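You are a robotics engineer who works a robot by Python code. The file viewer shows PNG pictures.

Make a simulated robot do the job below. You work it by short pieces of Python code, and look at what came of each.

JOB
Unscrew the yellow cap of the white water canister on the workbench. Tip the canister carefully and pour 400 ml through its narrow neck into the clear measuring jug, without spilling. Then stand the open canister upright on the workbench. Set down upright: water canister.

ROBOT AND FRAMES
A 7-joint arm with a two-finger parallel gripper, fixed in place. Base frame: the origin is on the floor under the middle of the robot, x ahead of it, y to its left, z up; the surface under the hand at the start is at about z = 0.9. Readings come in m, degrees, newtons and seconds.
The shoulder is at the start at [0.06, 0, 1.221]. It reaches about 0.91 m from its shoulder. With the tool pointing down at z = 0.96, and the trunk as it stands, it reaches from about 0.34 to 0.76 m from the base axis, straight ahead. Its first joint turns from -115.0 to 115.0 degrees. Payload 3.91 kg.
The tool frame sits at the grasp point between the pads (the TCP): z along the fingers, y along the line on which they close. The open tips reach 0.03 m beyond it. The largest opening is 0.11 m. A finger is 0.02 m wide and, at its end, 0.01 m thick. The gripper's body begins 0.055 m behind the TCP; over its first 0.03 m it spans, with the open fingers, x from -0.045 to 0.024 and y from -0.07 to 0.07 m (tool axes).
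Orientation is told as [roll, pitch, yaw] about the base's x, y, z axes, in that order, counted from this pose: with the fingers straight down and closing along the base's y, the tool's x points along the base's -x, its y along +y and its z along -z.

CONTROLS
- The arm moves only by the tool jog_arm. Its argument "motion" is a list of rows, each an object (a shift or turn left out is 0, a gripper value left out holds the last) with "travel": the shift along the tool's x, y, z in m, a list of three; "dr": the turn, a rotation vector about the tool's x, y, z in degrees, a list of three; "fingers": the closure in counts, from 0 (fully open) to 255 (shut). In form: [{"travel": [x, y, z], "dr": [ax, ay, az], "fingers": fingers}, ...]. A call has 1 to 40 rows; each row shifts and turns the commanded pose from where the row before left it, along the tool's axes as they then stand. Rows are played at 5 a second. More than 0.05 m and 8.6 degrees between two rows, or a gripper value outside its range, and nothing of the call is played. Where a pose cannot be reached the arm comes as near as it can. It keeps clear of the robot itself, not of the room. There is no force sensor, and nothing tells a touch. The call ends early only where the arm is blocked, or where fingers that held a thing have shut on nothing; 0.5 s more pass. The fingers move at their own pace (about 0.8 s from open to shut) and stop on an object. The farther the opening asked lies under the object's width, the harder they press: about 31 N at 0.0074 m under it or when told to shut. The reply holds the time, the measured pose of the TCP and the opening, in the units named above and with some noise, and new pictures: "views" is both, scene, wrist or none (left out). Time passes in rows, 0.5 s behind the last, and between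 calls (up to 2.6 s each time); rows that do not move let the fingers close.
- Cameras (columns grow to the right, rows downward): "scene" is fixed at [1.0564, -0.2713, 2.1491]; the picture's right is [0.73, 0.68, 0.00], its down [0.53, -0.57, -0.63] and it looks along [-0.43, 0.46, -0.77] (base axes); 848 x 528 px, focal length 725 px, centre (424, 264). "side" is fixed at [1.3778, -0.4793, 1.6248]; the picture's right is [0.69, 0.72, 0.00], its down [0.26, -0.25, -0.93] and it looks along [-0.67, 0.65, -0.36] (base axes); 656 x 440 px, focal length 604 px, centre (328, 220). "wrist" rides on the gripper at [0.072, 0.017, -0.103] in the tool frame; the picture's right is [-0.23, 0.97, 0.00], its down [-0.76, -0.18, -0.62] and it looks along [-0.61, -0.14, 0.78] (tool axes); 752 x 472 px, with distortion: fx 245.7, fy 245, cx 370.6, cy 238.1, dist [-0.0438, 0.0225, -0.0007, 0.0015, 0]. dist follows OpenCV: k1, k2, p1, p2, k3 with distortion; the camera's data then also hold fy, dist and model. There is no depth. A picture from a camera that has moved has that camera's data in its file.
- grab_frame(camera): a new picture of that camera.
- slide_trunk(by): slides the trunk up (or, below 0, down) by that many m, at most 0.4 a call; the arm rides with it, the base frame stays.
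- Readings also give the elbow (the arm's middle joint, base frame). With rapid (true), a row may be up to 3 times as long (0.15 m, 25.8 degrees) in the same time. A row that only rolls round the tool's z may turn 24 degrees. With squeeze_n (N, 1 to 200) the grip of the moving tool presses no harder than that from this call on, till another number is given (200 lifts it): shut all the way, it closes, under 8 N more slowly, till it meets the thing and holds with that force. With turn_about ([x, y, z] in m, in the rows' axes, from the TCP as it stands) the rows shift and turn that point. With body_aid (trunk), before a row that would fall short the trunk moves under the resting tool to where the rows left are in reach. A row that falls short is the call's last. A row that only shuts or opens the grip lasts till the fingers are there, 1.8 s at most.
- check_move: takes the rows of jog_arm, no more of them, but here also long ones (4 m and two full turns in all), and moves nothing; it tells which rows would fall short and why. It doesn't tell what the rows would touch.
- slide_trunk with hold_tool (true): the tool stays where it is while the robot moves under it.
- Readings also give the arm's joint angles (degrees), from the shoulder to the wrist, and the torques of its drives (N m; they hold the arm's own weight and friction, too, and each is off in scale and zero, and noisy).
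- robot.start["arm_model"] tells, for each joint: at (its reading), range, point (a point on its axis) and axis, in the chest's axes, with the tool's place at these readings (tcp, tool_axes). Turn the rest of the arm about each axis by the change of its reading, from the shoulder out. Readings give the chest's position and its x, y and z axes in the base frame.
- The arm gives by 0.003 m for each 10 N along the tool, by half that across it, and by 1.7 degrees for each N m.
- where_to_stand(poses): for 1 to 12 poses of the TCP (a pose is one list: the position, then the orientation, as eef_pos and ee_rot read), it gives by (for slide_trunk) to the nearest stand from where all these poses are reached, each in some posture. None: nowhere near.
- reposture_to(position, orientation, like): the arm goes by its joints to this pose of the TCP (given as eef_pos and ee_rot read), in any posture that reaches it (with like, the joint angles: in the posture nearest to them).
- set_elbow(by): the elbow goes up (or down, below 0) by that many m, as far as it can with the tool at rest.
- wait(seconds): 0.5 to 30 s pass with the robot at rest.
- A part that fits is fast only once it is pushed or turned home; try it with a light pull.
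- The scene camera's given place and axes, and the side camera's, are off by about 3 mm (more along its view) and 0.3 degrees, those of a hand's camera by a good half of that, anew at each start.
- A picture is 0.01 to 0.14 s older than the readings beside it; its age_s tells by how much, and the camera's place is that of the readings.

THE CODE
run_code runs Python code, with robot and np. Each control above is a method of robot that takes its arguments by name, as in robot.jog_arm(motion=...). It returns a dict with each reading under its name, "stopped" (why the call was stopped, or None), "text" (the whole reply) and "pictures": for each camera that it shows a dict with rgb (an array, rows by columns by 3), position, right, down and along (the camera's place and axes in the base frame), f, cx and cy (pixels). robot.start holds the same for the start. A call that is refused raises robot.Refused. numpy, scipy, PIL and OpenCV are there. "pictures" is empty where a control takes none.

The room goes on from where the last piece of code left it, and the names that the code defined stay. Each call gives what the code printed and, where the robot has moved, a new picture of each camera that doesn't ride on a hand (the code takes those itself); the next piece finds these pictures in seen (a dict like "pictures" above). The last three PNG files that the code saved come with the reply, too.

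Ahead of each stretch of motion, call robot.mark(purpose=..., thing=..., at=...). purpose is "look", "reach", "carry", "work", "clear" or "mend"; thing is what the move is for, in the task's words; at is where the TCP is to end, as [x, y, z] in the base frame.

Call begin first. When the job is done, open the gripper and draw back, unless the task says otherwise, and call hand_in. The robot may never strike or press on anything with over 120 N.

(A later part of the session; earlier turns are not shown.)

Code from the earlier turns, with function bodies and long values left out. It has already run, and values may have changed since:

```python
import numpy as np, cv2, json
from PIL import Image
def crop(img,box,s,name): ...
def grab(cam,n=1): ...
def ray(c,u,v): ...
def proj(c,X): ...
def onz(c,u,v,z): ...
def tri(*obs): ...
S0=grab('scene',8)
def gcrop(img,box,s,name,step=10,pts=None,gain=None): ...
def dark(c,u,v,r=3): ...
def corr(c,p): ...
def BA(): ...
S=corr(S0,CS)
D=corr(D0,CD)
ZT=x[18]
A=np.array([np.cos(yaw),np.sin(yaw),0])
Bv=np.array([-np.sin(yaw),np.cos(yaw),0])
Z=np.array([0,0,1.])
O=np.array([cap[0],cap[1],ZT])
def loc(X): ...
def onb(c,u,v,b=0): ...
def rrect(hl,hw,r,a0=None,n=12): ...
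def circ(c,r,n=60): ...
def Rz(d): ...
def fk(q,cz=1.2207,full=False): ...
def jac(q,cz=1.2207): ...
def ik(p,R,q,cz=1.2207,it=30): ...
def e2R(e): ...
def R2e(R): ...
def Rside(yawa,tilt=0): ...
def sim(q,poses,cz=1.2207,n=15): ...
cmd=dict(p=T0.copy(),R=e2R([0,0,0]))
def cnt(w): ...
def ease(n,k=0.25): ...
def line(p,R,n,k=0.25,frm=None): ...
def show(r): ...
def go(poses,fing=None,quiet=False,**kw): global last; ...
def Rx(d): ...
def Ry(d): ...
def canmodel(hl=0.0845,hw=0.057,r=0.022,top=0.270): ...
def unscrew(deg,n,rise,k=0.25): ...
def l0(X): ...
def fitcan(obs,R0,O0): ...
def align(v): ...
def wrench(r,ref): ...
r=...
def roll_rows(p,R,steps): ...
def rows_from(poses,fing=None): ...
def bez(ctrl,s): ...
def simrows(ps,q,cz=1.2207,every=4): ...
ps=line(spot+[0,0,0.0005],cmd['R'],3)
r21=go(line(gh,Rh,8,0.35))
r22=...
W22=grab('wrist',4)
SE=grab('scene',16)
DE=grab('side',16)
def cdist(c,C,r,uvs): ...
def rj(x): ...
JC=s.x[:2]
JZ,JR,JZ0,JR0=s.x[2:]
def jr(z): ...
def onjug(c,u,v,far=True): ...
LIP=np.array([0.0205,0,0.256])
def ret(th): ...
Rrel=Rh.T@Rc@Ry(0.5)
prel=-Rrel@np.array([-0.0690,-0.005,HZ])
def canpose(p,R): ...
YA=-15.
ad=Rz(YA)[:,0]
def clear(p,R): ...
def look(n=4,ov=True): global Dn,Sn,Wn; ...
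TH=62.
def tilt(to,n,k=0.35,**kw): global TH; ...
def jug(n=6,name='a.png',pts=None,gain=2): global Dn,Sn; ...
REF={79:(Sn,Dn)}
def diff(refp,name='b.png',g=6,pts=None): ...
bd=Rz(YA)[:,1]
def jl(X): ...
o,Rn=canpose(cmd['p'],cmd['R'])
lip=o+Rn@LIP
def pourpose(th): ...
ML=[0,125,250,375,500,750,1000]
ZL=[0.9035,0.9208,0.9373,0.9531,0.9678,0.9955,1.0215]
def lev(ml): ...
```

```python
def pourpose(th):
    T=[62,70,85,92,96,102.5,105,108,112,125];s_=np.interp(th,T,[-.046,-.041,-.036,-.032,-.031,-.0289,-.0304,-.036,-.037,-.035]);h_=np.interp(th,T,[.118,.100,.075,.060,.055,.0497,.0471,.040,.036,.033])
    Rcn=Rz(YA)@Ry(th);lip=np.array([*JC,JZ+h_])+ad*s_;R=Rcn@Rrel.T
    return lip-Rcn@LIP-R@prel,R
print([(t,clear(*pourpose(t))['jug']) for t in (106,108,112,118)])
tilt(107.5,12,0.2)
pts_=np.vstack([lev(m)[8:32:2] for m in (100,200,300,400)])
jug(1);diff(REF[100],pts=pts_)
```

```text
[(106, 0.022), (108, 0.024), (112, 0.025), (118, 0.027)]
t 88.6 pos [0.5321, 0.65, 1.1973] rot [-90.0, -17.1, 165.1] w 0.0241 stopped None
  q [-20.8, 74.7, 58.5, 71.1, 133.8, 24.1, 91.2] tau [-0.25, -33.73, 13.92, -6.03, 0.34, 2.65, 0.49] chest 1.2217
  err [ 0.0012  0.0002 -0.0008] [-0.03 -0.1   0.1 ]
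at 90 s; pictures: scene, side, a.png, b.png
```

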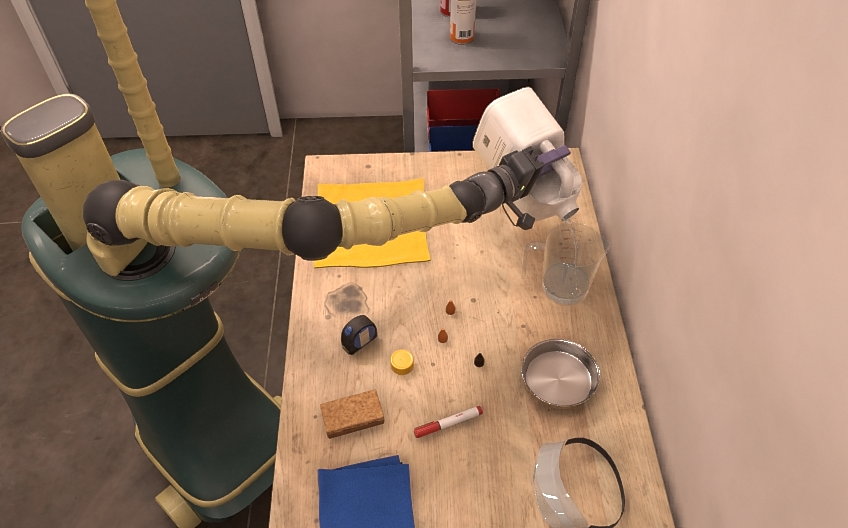

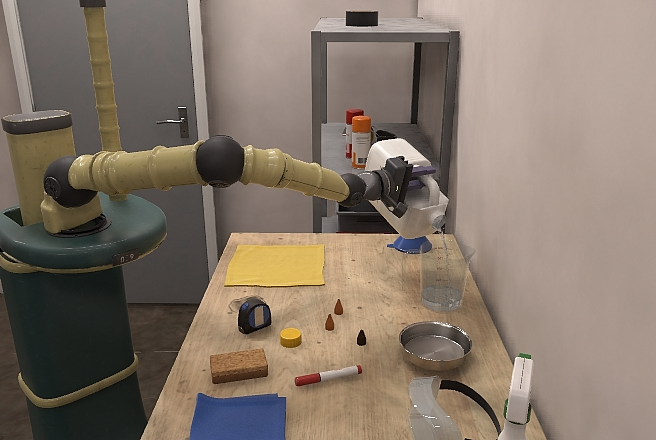

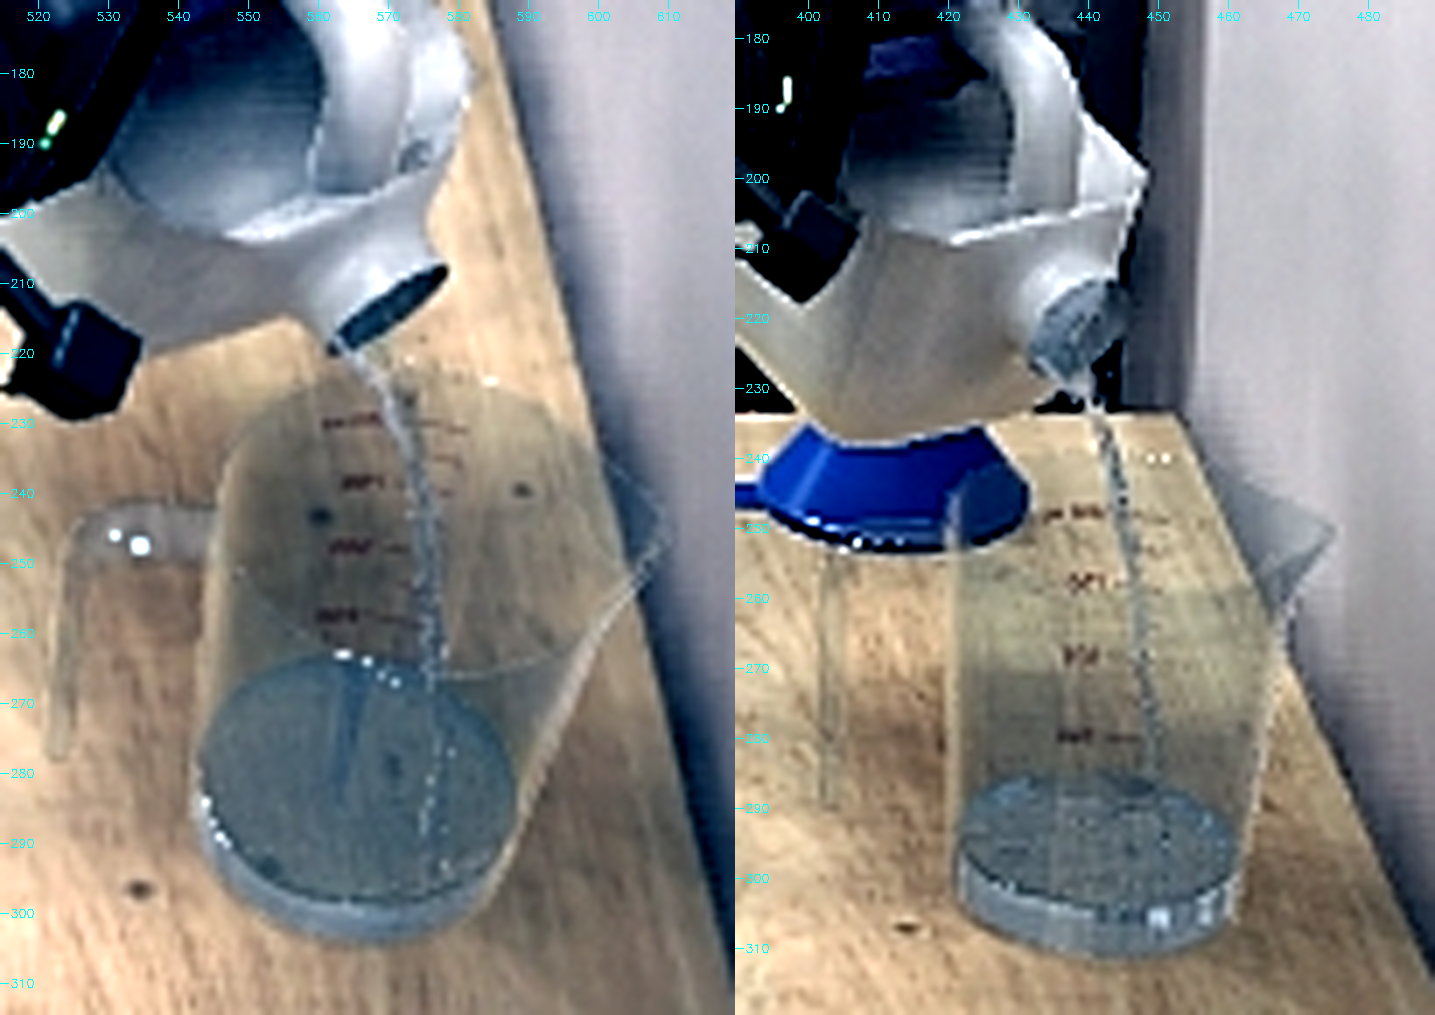

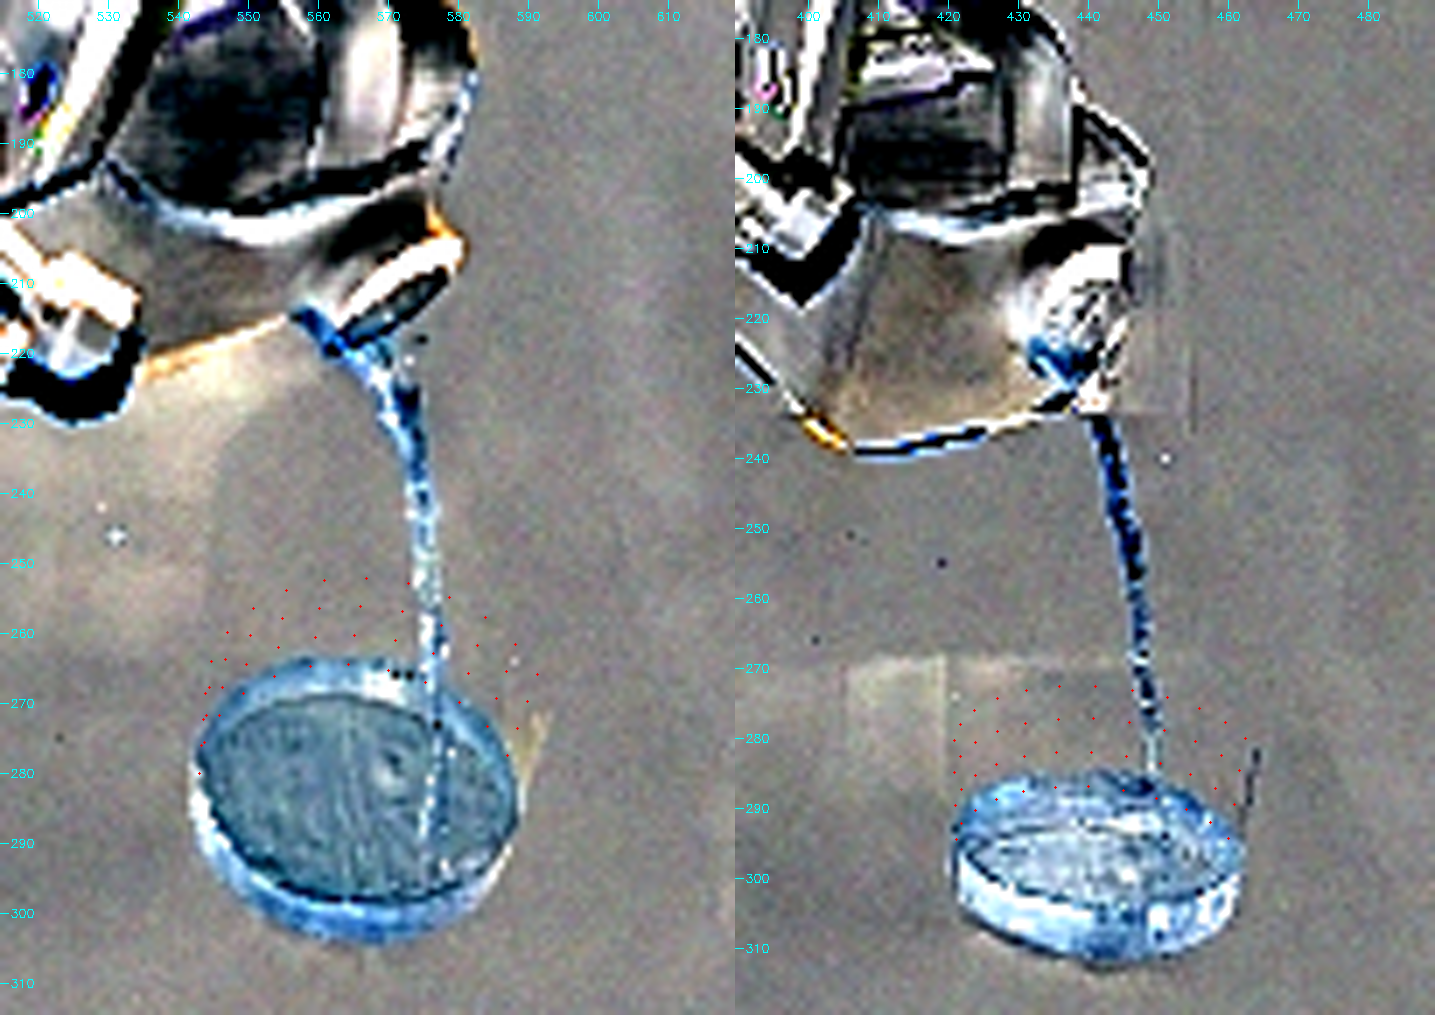

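```python
from scipy.ndimage import map_coordinates, gaussian_filter1d
def prof(c,r0,cc,angs):
    f=c['rgb'].astype(np.float32);g0=r0['f32']
    bl=np.log((f[...,2]+1)/(f[...,0]+1))-np.log((g0[...,2]+1)/(g0[...,0]+1))
    zs=np.arange(0.903,1.0,0.0005);t=np.radians(angs);out=[]
    for z in zs:
        uv=proj(cc,np.c_[JC[0]+(jr(z)-.001)*np.cos(t),JC[1]+(jr(z)-.001)*np.sin(t),0*t+z])
        out.append(np.median(map_coordinates(bl,[uv[:,1],uv[:,0]],order=1)))
    return zs,np.array(out)
def level(c,which):
    zs,p=prof(c,REF[100][which],(S,D)[which],np.arange(112,160,2.))
    d=gaussian_filter1d(p,3,order=1);i=int(np.argmin(d));hi=np.median(p[max(0,i-20):max(1,i-8)]);lo=np.median(p[i+8:i+22]);m=(hi+lo)/2
    j=max(0,i-8)+int(np.argmax(p[max(0,i-8):]<m));z=zs[j-1]+(p[j-1]-m)/(p[j-1]-p[j])*0.0005
    return round(float(np.interp(z,ZL,ML))),round(float(hi-lo),2)
print(level(Sn,0),level(Dn,1),level(seen['scene'],0),level(seen['side'],1))
print([(t,round(ret(t))) for t in (101.5,104,106,108,110,112,114,116,120)])
```

```text
(123, 0.14) (147, 0.14) (164, 0.16) (147, 0.14)
[(101.5, 738), (104, 586), (106, 483), (108, 404), (110, 341), (112, 289), (114, 245), (116, 208), (120, 150)]
at 90 s; pictures: none, as the robot has not moved
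```

```python
H=[(90.0,158)];d=1.0;nrow=5
for it in range(30):
    r=tilt(TH+d,nrow,0,quiet=True,views='both')
    ls,ld=level(r['pictures']['scene'],0),level(r['pictures']['side'],1)
    L=(ls[0]+ld[0])/2 if abs(ls[0]-ld[0])<35 else max(ls[0],ld[0])
    H.append((r['t'],L));hh=np.array(H[-3:]);rate=max(0,np.polyfit(hh[:,0],hh[:,1],1)[0])
    print(r['t'],round(TH,2),ls,ld,'rate',round(rate,1),'tau6',r['joint torques'][5],r['width'])
    if r['stopped'] or L<H[-2][1]-30: print('odd');break
    if L+rate*1.9>=398:
        extra=int(np.clip((397-L-rate*0.9)/max(rate,3)/0.2,0,5));print('hold rows',extra);break
    want=18 if L<290 else 13 if L<345 else 9
    nrow=5 if L<290 else 3
    d=float(np.clip((0.8 if L<290 else 0.4)+(want-rate)*0.07,0.05,1.1))
else: extra=0
if r['stopped'] or L<H[-2][1]-30: extra=0
THmax=TH
ps=[pourpose(TH)]*extra+[pourpose(TH+(102-TH)*s) for s in ease(8,0.3)]
go(ps);TH=102.
pts_=np.vstack([lev(m)[::2] for m in (400,)])
jug(1,pts=pts_);diff(REF[100],pts=pts_);print(level(Sn,0),level(Dn,1))
```

```text
Traceback (most recent call last):
  File "code47", line 5, in <module>
    ls,ld=level(r['pictures']['scene'],0),level(r['pictures']['side'],1)
                                                ~~~~~~~~~~~~~^^^^^^^^
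KeyError: 'side'
at 94 s; pictures: scene, side
```

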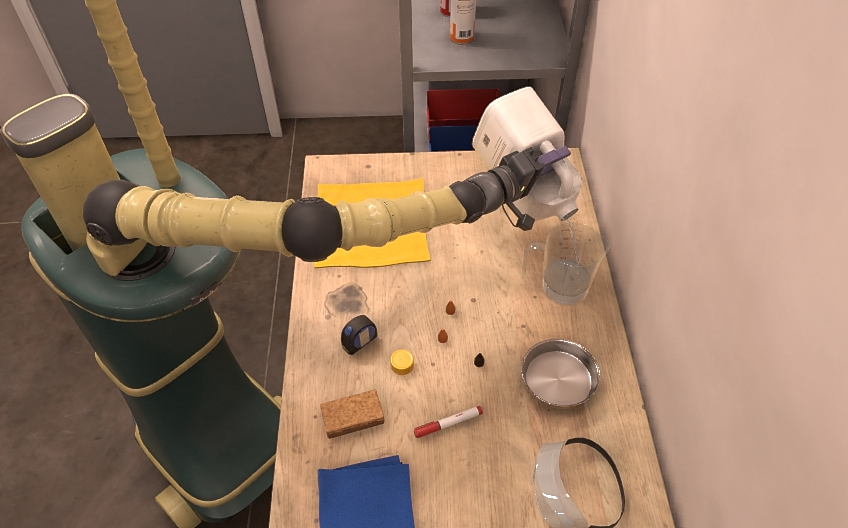

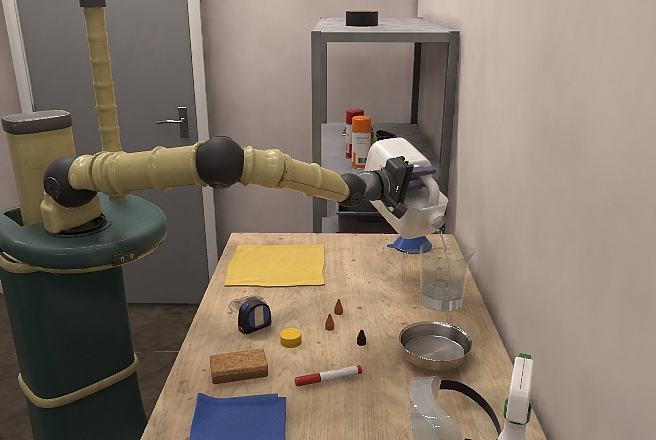

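```python
print(TH,r['t'],level(r['pictures']['scene'],0),level(seen['scene'],0),level(seen['side'],1))
Sn=dict(seen['scene']);Sn['f32']=Sn['rgb'].astype(np.float32);Dn=dict(seen['side']);Dn['f32']=Dn['rgb'].astype(np.float32)
diff(REF[100],pts=lev((level(Sn,0)[0]+level(Dn,1)[0])/2))
```

```text
108.5 94.0 (224, 0.22) (239, 0.24) (226, 0.14)
at 94 s; pictures: b.png
```

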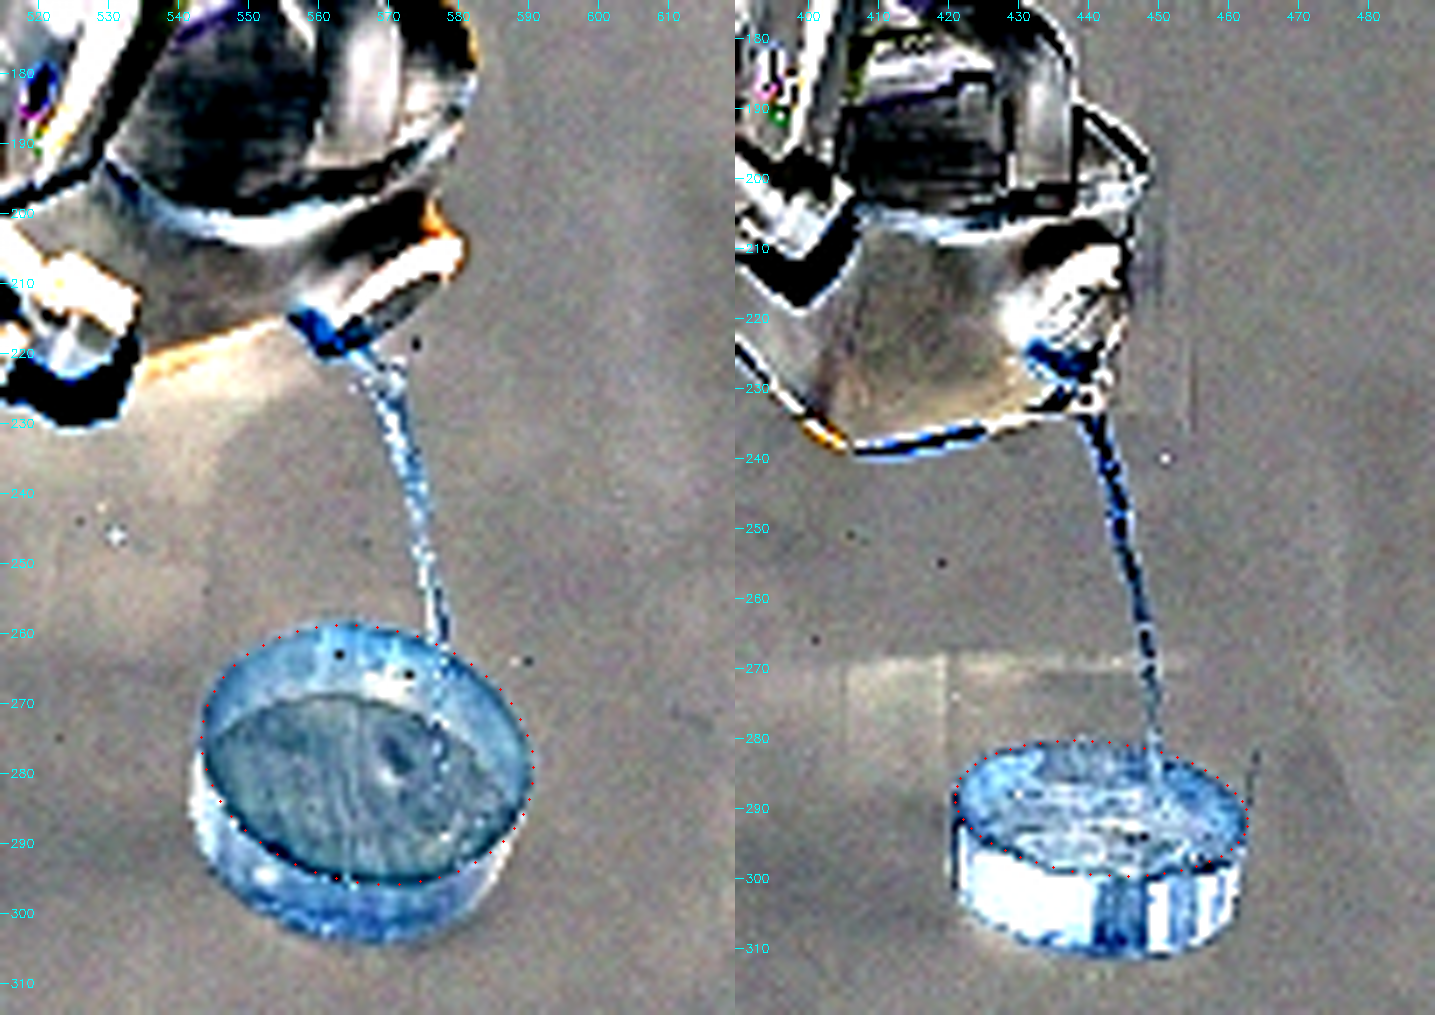

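```python
H=[(90.0,158),(94.2,229)];d=0.8;nrow=4;extra=0
try:
  for it in range(30):
    r=tilt(TH+d,nrow,0,quiet=True,views='scene')
    ls=level(r['pictures']['scene'],0);L=ls[0]-3
    H.append((r['t'],L));hh=np.array(H[-4:]);pf=np.polyfit(hh[:,0]-r['t'],hh[:,1],1);rate=max(0,pf[0]);Lf=(pf[1]+L)/2
    print(r['t'],round(TH,2),ls,round(Lf),'rate',round(rate,1),'tau6',r['joint torques'][5],r['width'])
    if r['stopped'] or L<H[-2][1]-30: print('odd');break
    if Lf+rate*1.9>=400:
        extra=int(np.clip((399-Lf-rate*0.9)/max(rate,3)/0.2,0,5));print('hold rows',extra);break
    want=15 if Lf<345 else 10
    nrow=4 if Lf<345 else 3
    d=float(np.clip((0.6 if Lf<345 else 0.4)+(want-rate)*0.07,0.05,1.0))
finally:
    THmax=TH
    ps=[pourpose(TH)]*extra+[pourpose(TH+(102-TH)*s) for s in ease(8,0.3)]
    go(ps);TH=102.
pts_=lev(400)[::2]
jug(2,pts=pts_);diff(REF[100],pts=pts_);print(level(Sn,0),level(Dn,1))
```

```text
98.5 109.3 (273, 0.24) 273 rate 13.2 tau6 2.4 0.0241
100.0 110.03 (294, 0.24) 292 rate 12.9 tau6 2.38 0.0241
101.2 110.78 (311, 0.23) 306 rate 11.1 tau6 2.47 0.0241
102.8 111.65 (340, 0.26) 336 rate 15.5 tau6 2.42 0.0241
104.0 112.22 (361, 0.25) 358 rate 16.9 tau6 2.37 0.0241
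105.3 112.27 (386, 0.25) 383 rate 18.2 tau6 2.29 0.0241
hold rows 0
t 107.6 pos [0.5259, 0.6512, 1.199] rot [-89.9, -11.8, 164.8] w 0.0241 stopped None
  q [-22.0, 72.8, 55.5, 72.1, 136.0, 26.0, 87.0] tau [-0.16, -33.17, 12.55, -6.16, 0.37, 2.22, 0.23] chest 1.2215
  err [-0.0006  0.0002 -0.0016] [-0.06  0.2   0.3 ]
(404, 0.26) (386, 0.15)
at 109 s; pictures: scene, side, a.png, b.png
```

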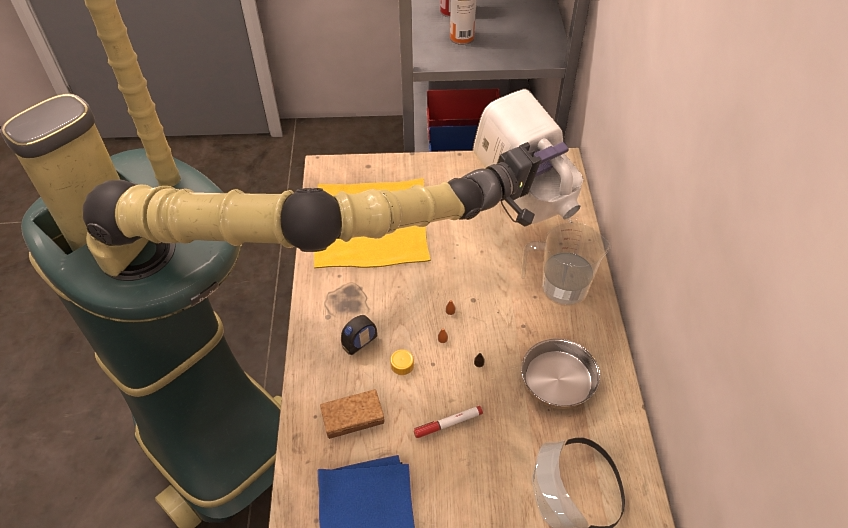

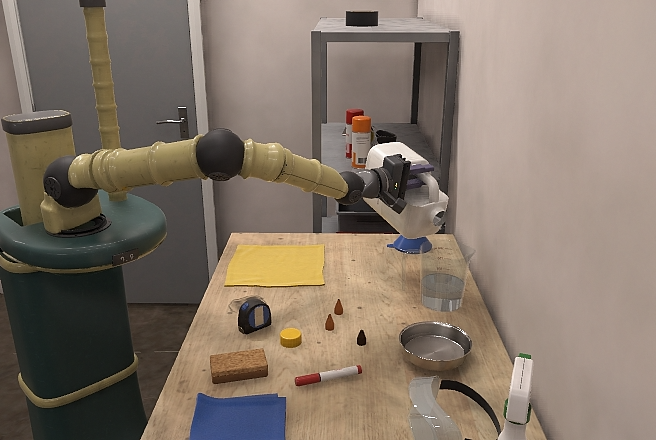

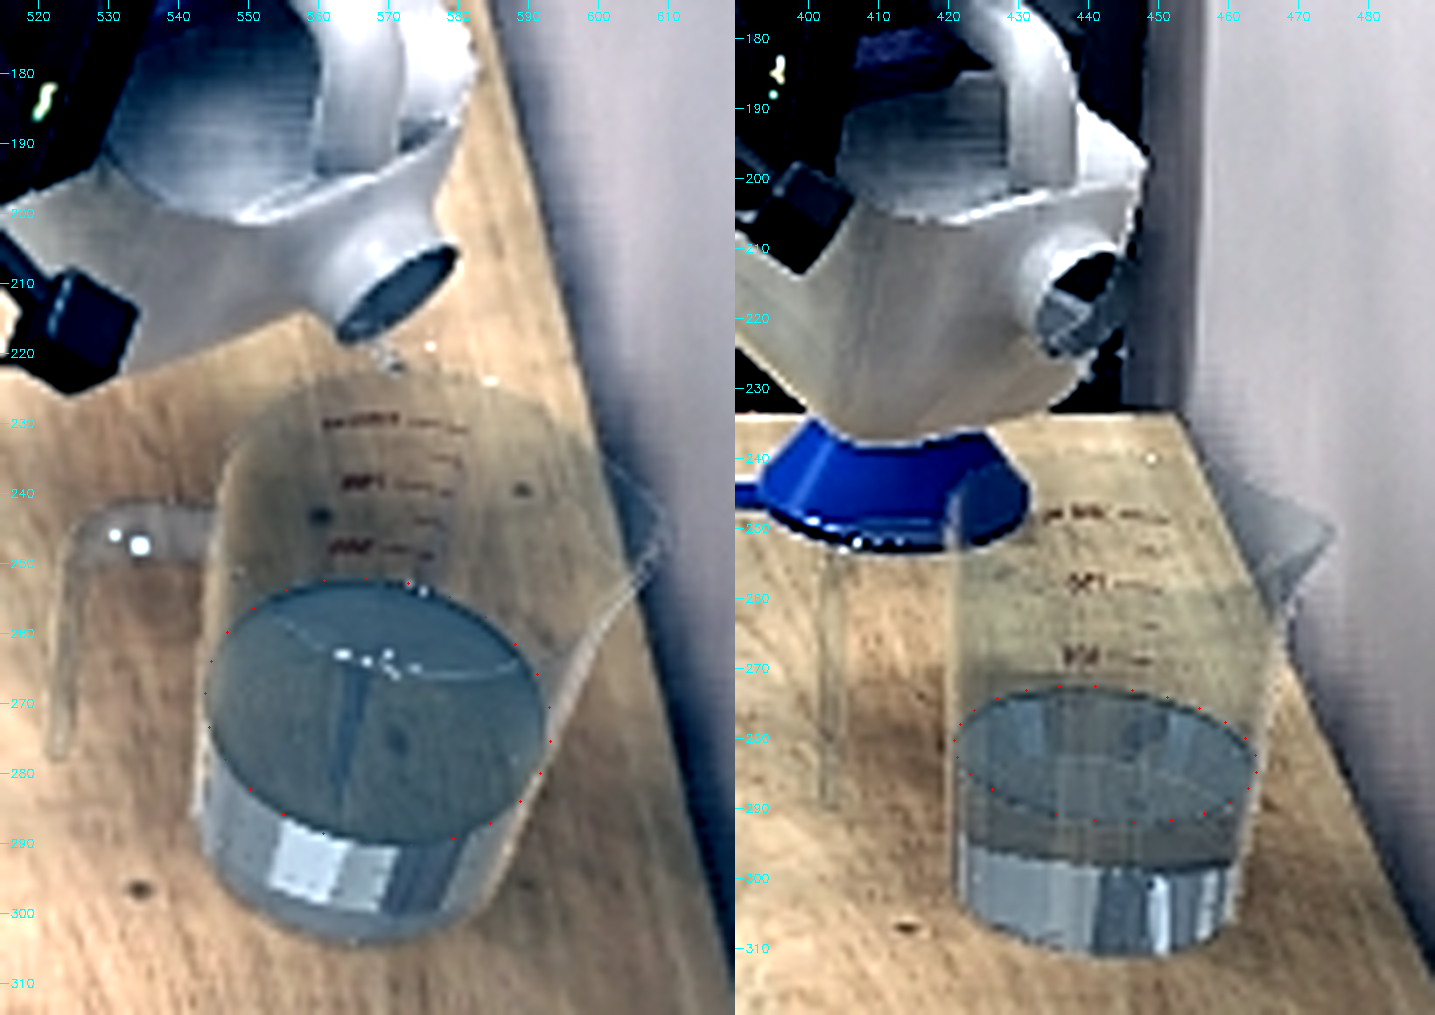

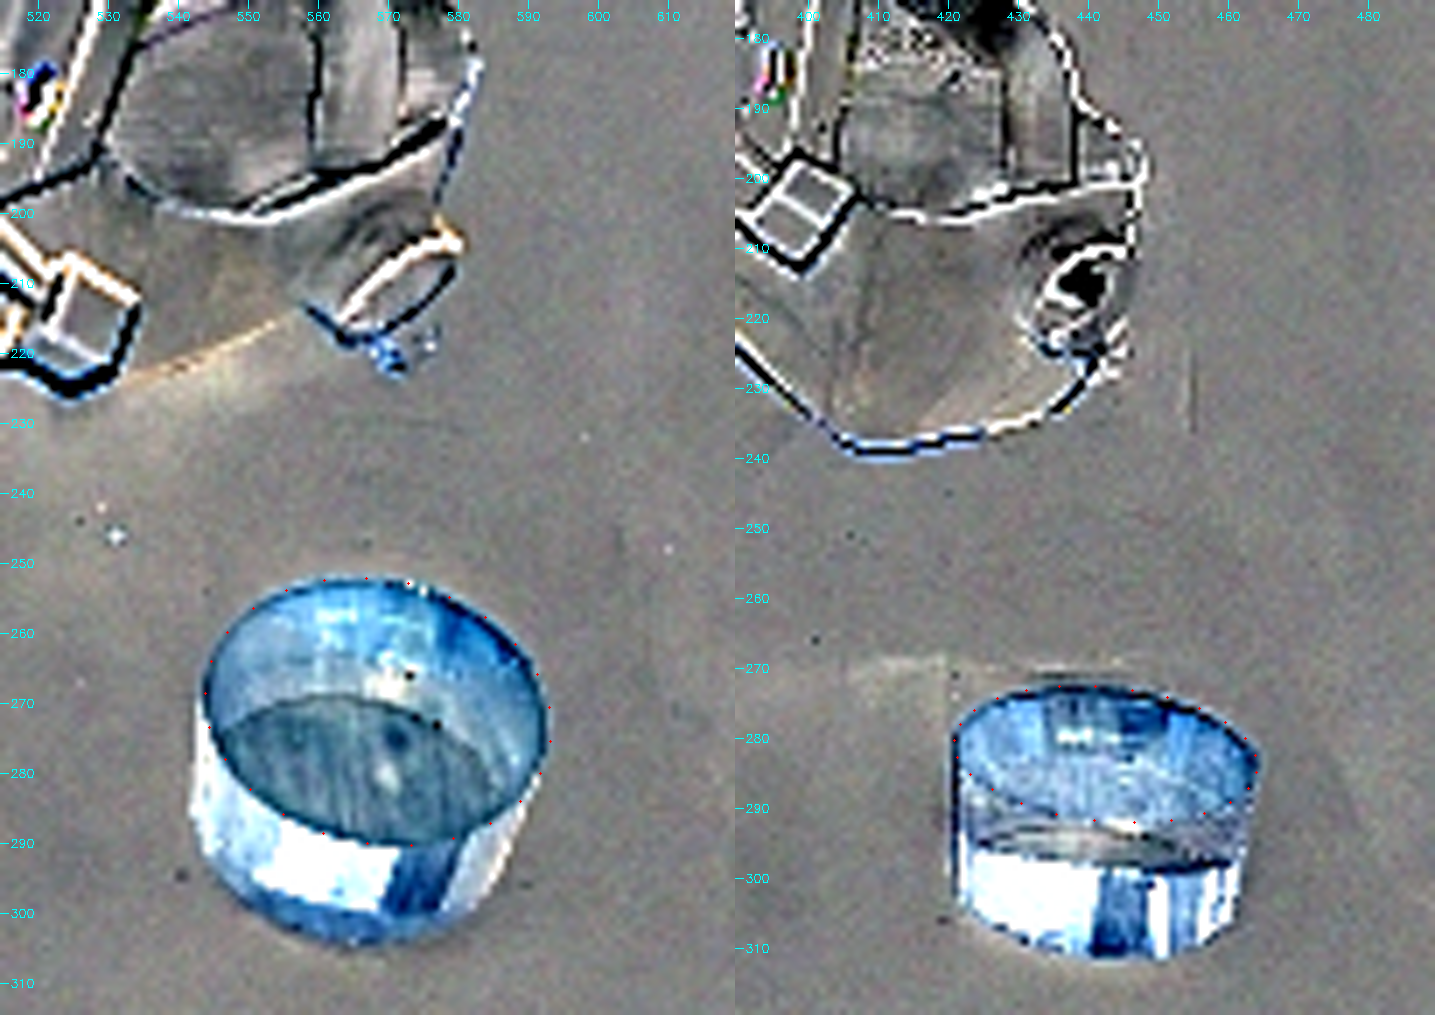

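```python
jug(8,pts=None);print(level(Sn,0),level(Dn,1))
P3=np.vstack([lev(375)[::2],lev(425)[::2]])
a=gcrop(Sn['f32'],(535,238,600,308),12,None,gain=2.5,pts=proj(S,P3));b=gcrop(Dn['f32'],(410,248,475,318),12,None,gain=2.5,pts=proj(D,P3))
Image.fromarray(np.hstack([a,b])).save('a.png')
f=Sn['f32'];yl=(f[...,2]/f[...,0])
for u in (320,340,360,380,400,415,426):
    v=250+np.argmax(yl[250:280,u]>0.42);print(u,v,loc(onz(S,u,v-0.5,ZT)))
```

```text
(405, 0.27) (387, 0.15)
320 268 [-0.1774  0.0405  0.    ]
340 267 [-0.1331  0.0416  0.    ]
360 268 [-0.0886  0.037   0.    ]
380 267 [-0.0443  0.038   0.    ]
400 264 [0.0003 0.0449 0.    ]
415 263 [0.0337 0.0464 0.    ]
426 262 [0.0584 0.0483 0.    ]
at 109 s; pictures: a.png
```

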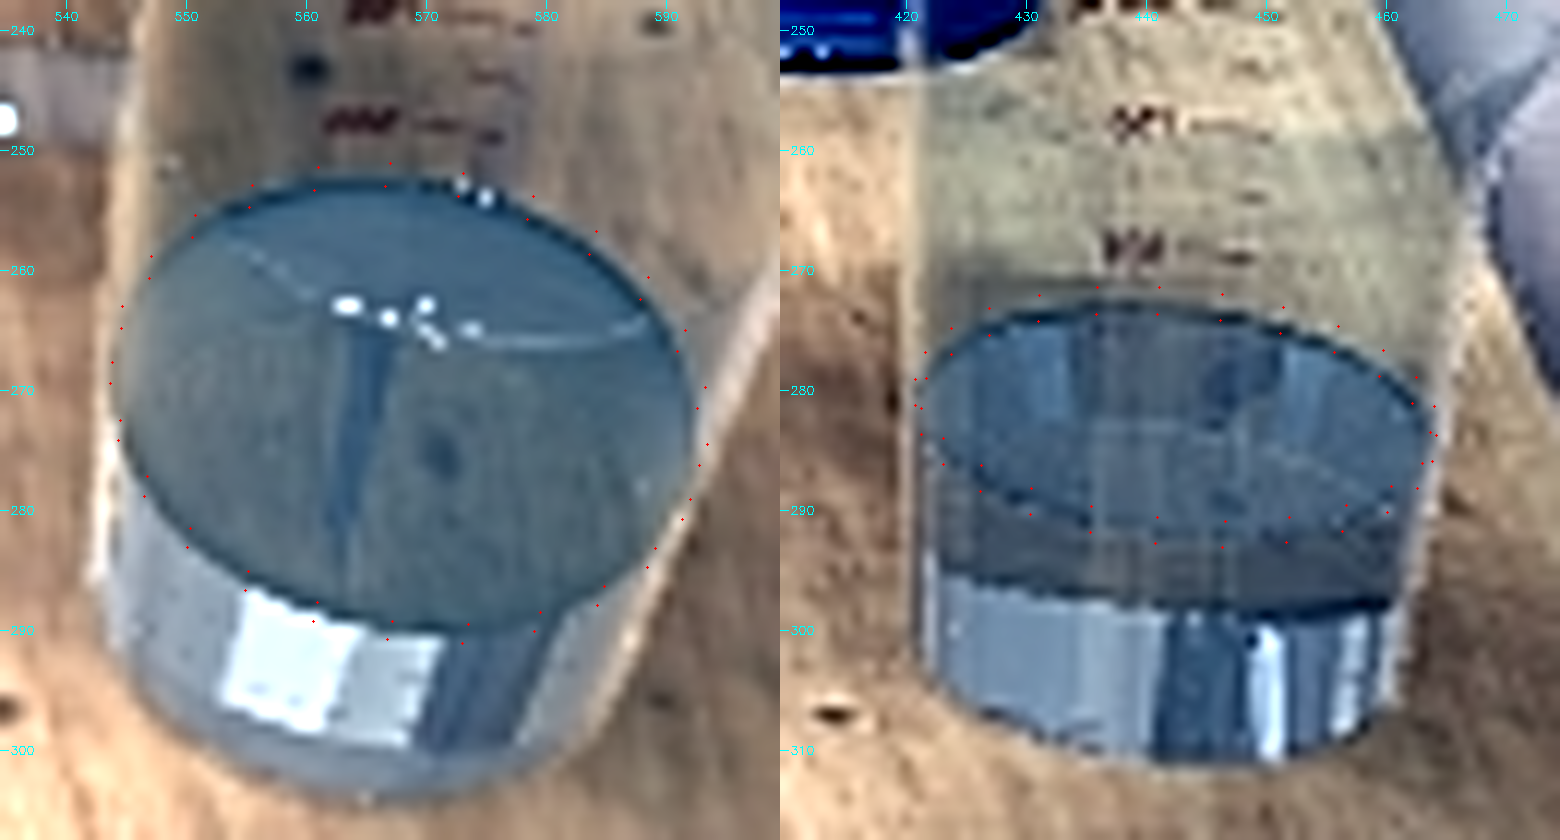

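```python
Of=O+A*-0.004+Bv*-0.028;Of[2]=0.8992;yf=46.
Rf=Rz(yf)@Ry(0.15)@Rrel.T;pf_=Of-Rf@prel
back=[pourpose(102+(62-102)*s) for s in ease(14,0.3)]
pe,Re=back[-1];n=26;ss=ease(n,0.33);hov=pf_+[0,0,0.015]
Pp=bez([pe,pe+[-.07,-.1,0],hov+[0.0,0.03,0.09],hov],ss)
ret_=[(p,Rz(YA+(yf-YA)*s_)@Ry(62+(0.15-62)*s_)@Rrel.T) for p,s_ in zip(Pp,ss)]
cl=[clear(*c) for c in back+ret_];mn={k:min(c[k] for c in cl) for k in cl[0]};print(mn)
chk=robot.check_move(motion=rows_from(back+ret_))['text'];print(chk)
if chk.startswith('every') and min(mn.values())>0.012:
    robot.mark(purpose='carry',thing='water canister',at=pf_.tolist())
    r30=go(back+ret_)
    W30=grab('wrist',2);S30=grab('scene',3);D30=grab('side',3)
    a=gcrop(W22['rgb'],(280,0,560,300),3,None,step=20);b=gcrop(W30['rgb'],(280,0,560,300),3,None,step=20)
    Image.fromarray(np.hstack([a,b])).save('a.png')
    o,Rn=canpose(np.array(last['eef_pos']),e2R(last['ee_rot']));M=o+canmodel(0.0842,0.056,0.025,0.256)@Rn.T
    a=gcrop(D30['rgb'],(240,180,355,325),5,None,pts=proj(D,M));b=gcrop(S30['rgb'],(335,180,470,325),5,None,pts=proj(S,M))
    Image.fromarray(np.hstack([a,b])).save('b.png')
```

```text
{'jug': 0.016, 'jhandle': 0.026, 'funnel': 0.095, 'cones': 0.034, 'table': 0.016}
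every row is in reach
t 117.6 pos [0.3202, 0.3298, 1.0746] rot [72.9, 89.8, 29.1] w 0.0241 stopped None
  q [-8.9, 63.3, 20.6, 109.2, 59.2, 78.2, 16.5] tau [0.24, -25.55, 7.54, -1.9, 0.91, 2.14, -0.6] chest 1.2196
  err [-0.0016  0.0016 -0.0028] [ 0.2  -0.06  0.16]
at 118 s; pictures: scene, side, a.png, b.png
```

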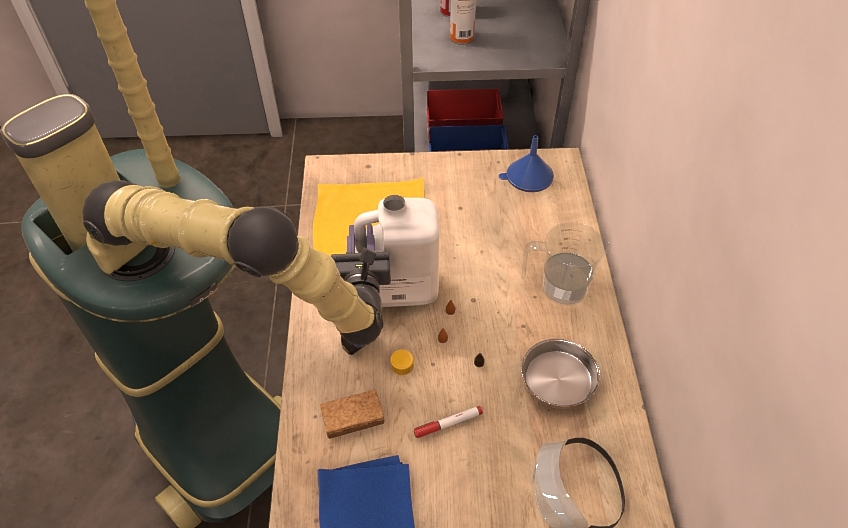

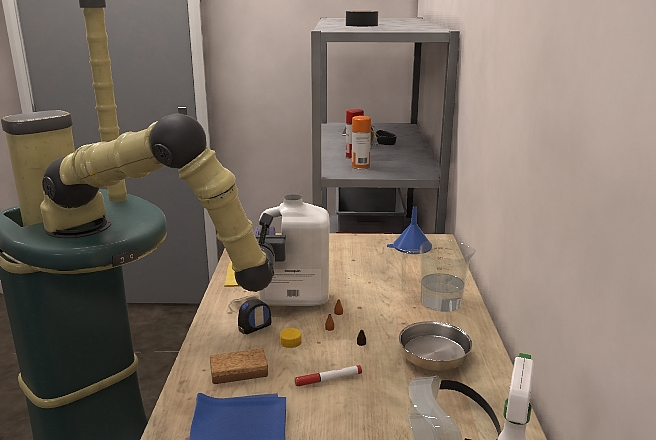

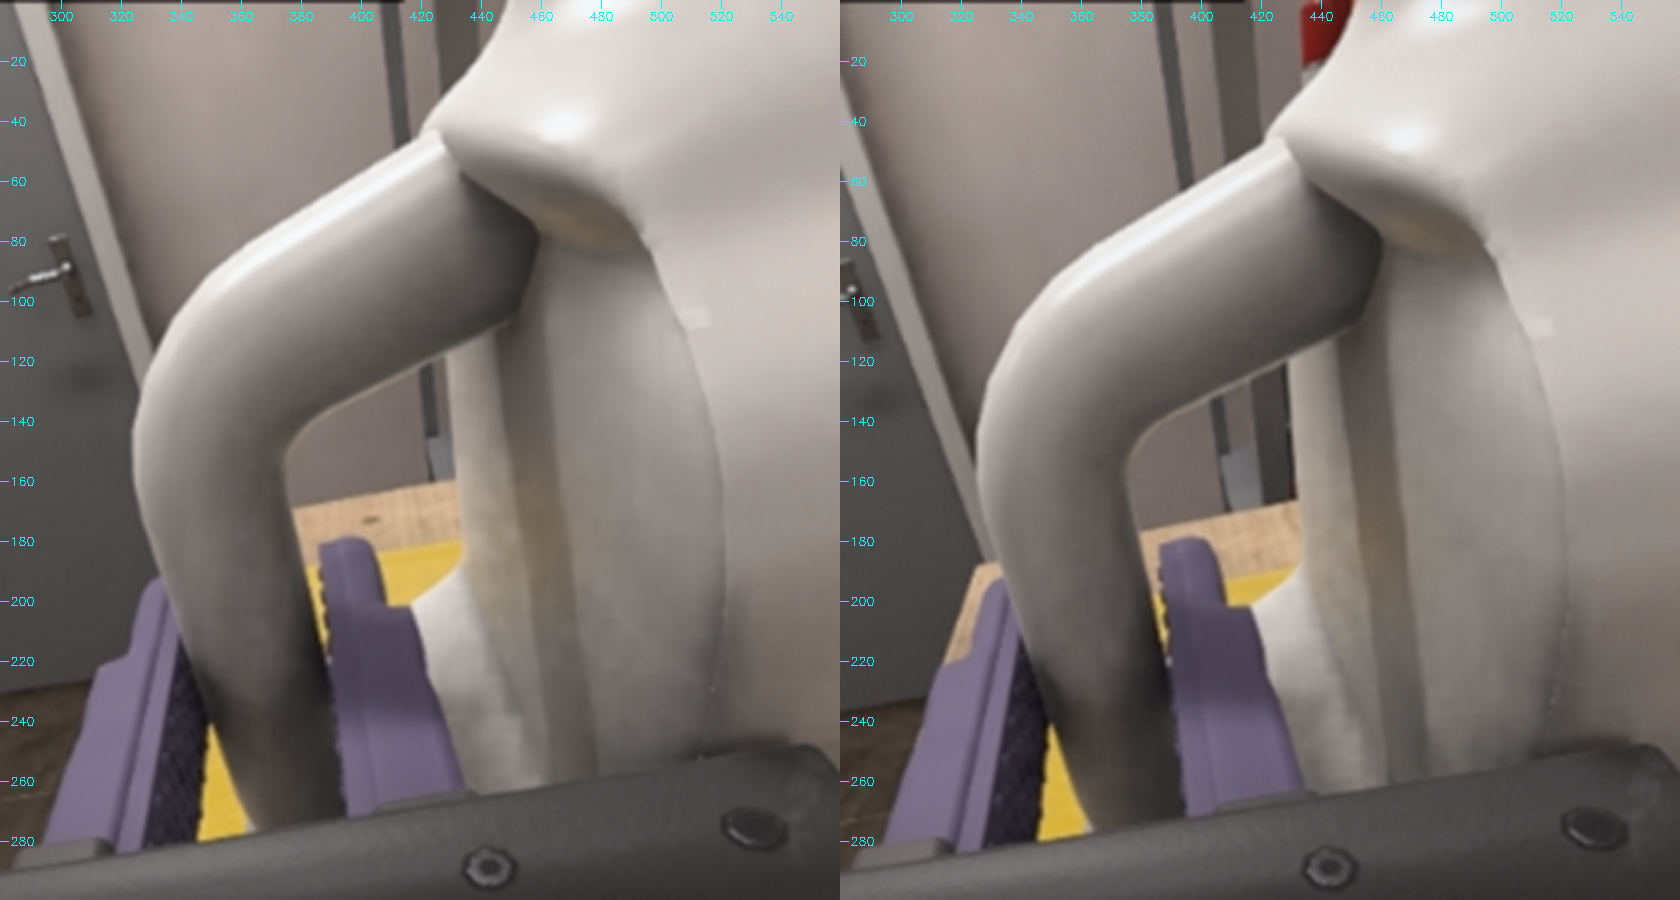

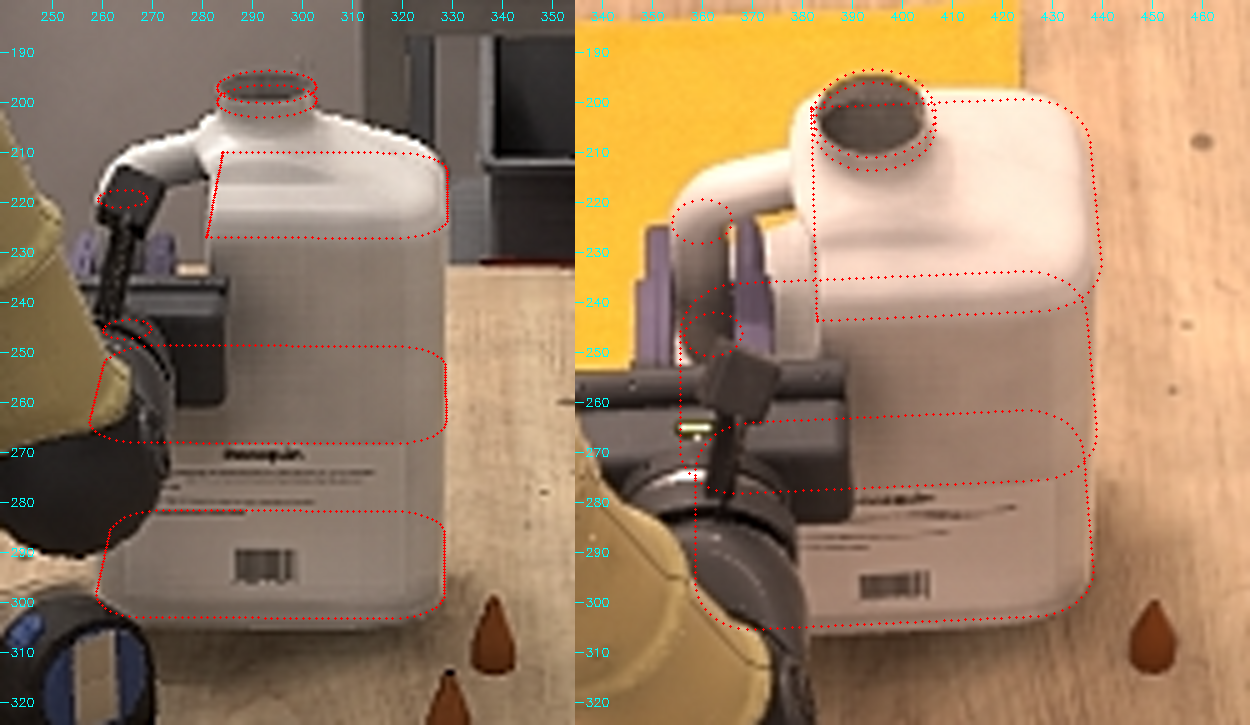

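```python
r31=go(line(pf_+[0,0,-0.0003],Rf,6,0.4))
print(wrench(r31,(np.array(r21['joint torques'])+r22['joint torques'])/2))
```

```text
t 118.9 pos [0.3217, 0.3289, 1.0625] rot [100.9, 89.5, 57.0] w 0.0241 stopped None
  q [-9.0, 65.3, 20.4, 108.0, 58.7, 78.0, 15.7] tau [-0.31, -22.84, 4.79, -1.68, 0.35, 0.41, -0.42] chest 1.2206
  err [-0.0001  0.0007  0.0004] [ 0.1   0.1  -0.14]
[ 0.84 -0.92  0.86  0.17  0.5  -0.08]
at 119 s; pictures: scene, side
```

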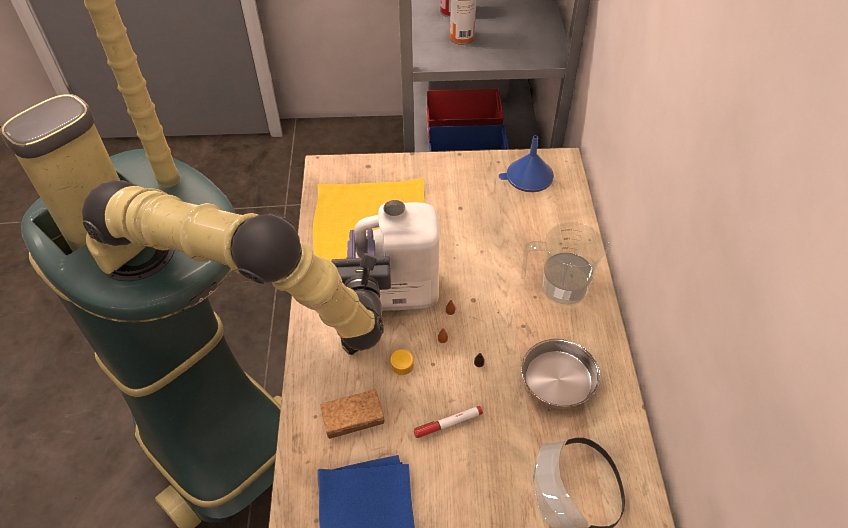

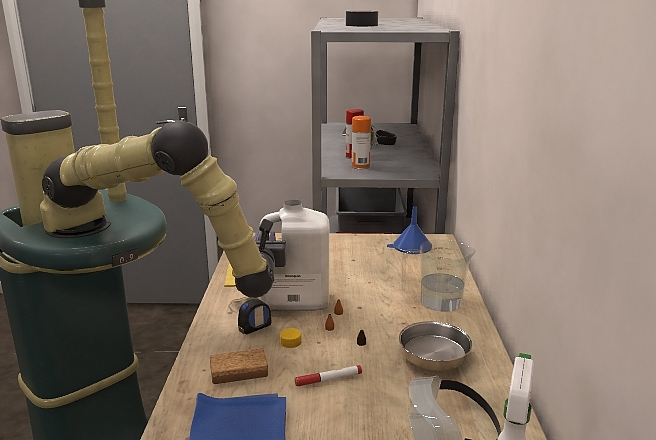

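```python
bf=Rz(yf)[:,1];p0=cmd['p'].copy()
ds=[0.004,0.014,0.029,0.047,0.067,0.087,0.107,0.126,0.143,0.157,0.166,0.170]
hs=[0,0,0,0,0,0.001,0.006,0.018,0.036,0.054,0.066,0.07]
ps=[(p0,Rf)]+[(p0-bf*d_+Z*h_,Rf) for d_,h_ in zip(ds,hs)]
fg=[cnt(.041)]*8+[0]*5
chk=robot.check_move(motion=rows_from(ps))['text'];print(chk)
robot.mark(purpose='clear',thing='water canister',at=ps[-1][0].tolist())
if chk.startswith('every'): go(ps,fg)
Sn=grab('scene',6);Dn=grab('side',6)
REF100=REF[100];REF[100]=(SE,DE);print(level(Sn,0),level(Dn,1));REF[100]=REF100
gcrop(Sn['rgb'],(290,120,640,450),3,'a.png',step=20)
k=np.median(Sn['f32'][440:500,420:520]/S0['f32'][440:500,420:520],axis=(0,1))
gcrop(np.clip(128+4*(Sn['f32']/k-S0['f32']),0,255),(290,120,640,450),3,'b.png',step=20)
gcrop(Dn['rgb'],(230,170,500,360),4,'c.png',step=20,pts=proj(D,lev(400)[::2]));
```

```text
every row is in reach
t 122.8 pos [0.4431, 0.2116, 1.1293] rot [71.3, 89.9, 27.4] w 0.11 stopped None
  q [2.1, 60.5, 14.6, 92.1, 48.4, 99.3, 29.1] tau [0.26, -24.18, 4.2, -3.53, 0.79, 0.83, -0.09] chest 1.2211
  err [-0.0009  0.0015 -0.0028] [ 0.1  -0.03  0.26]
(369, 0.16) (276, 0.01)
at 123 s; pictures: scene, side, a.png, b.png, c.png
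```

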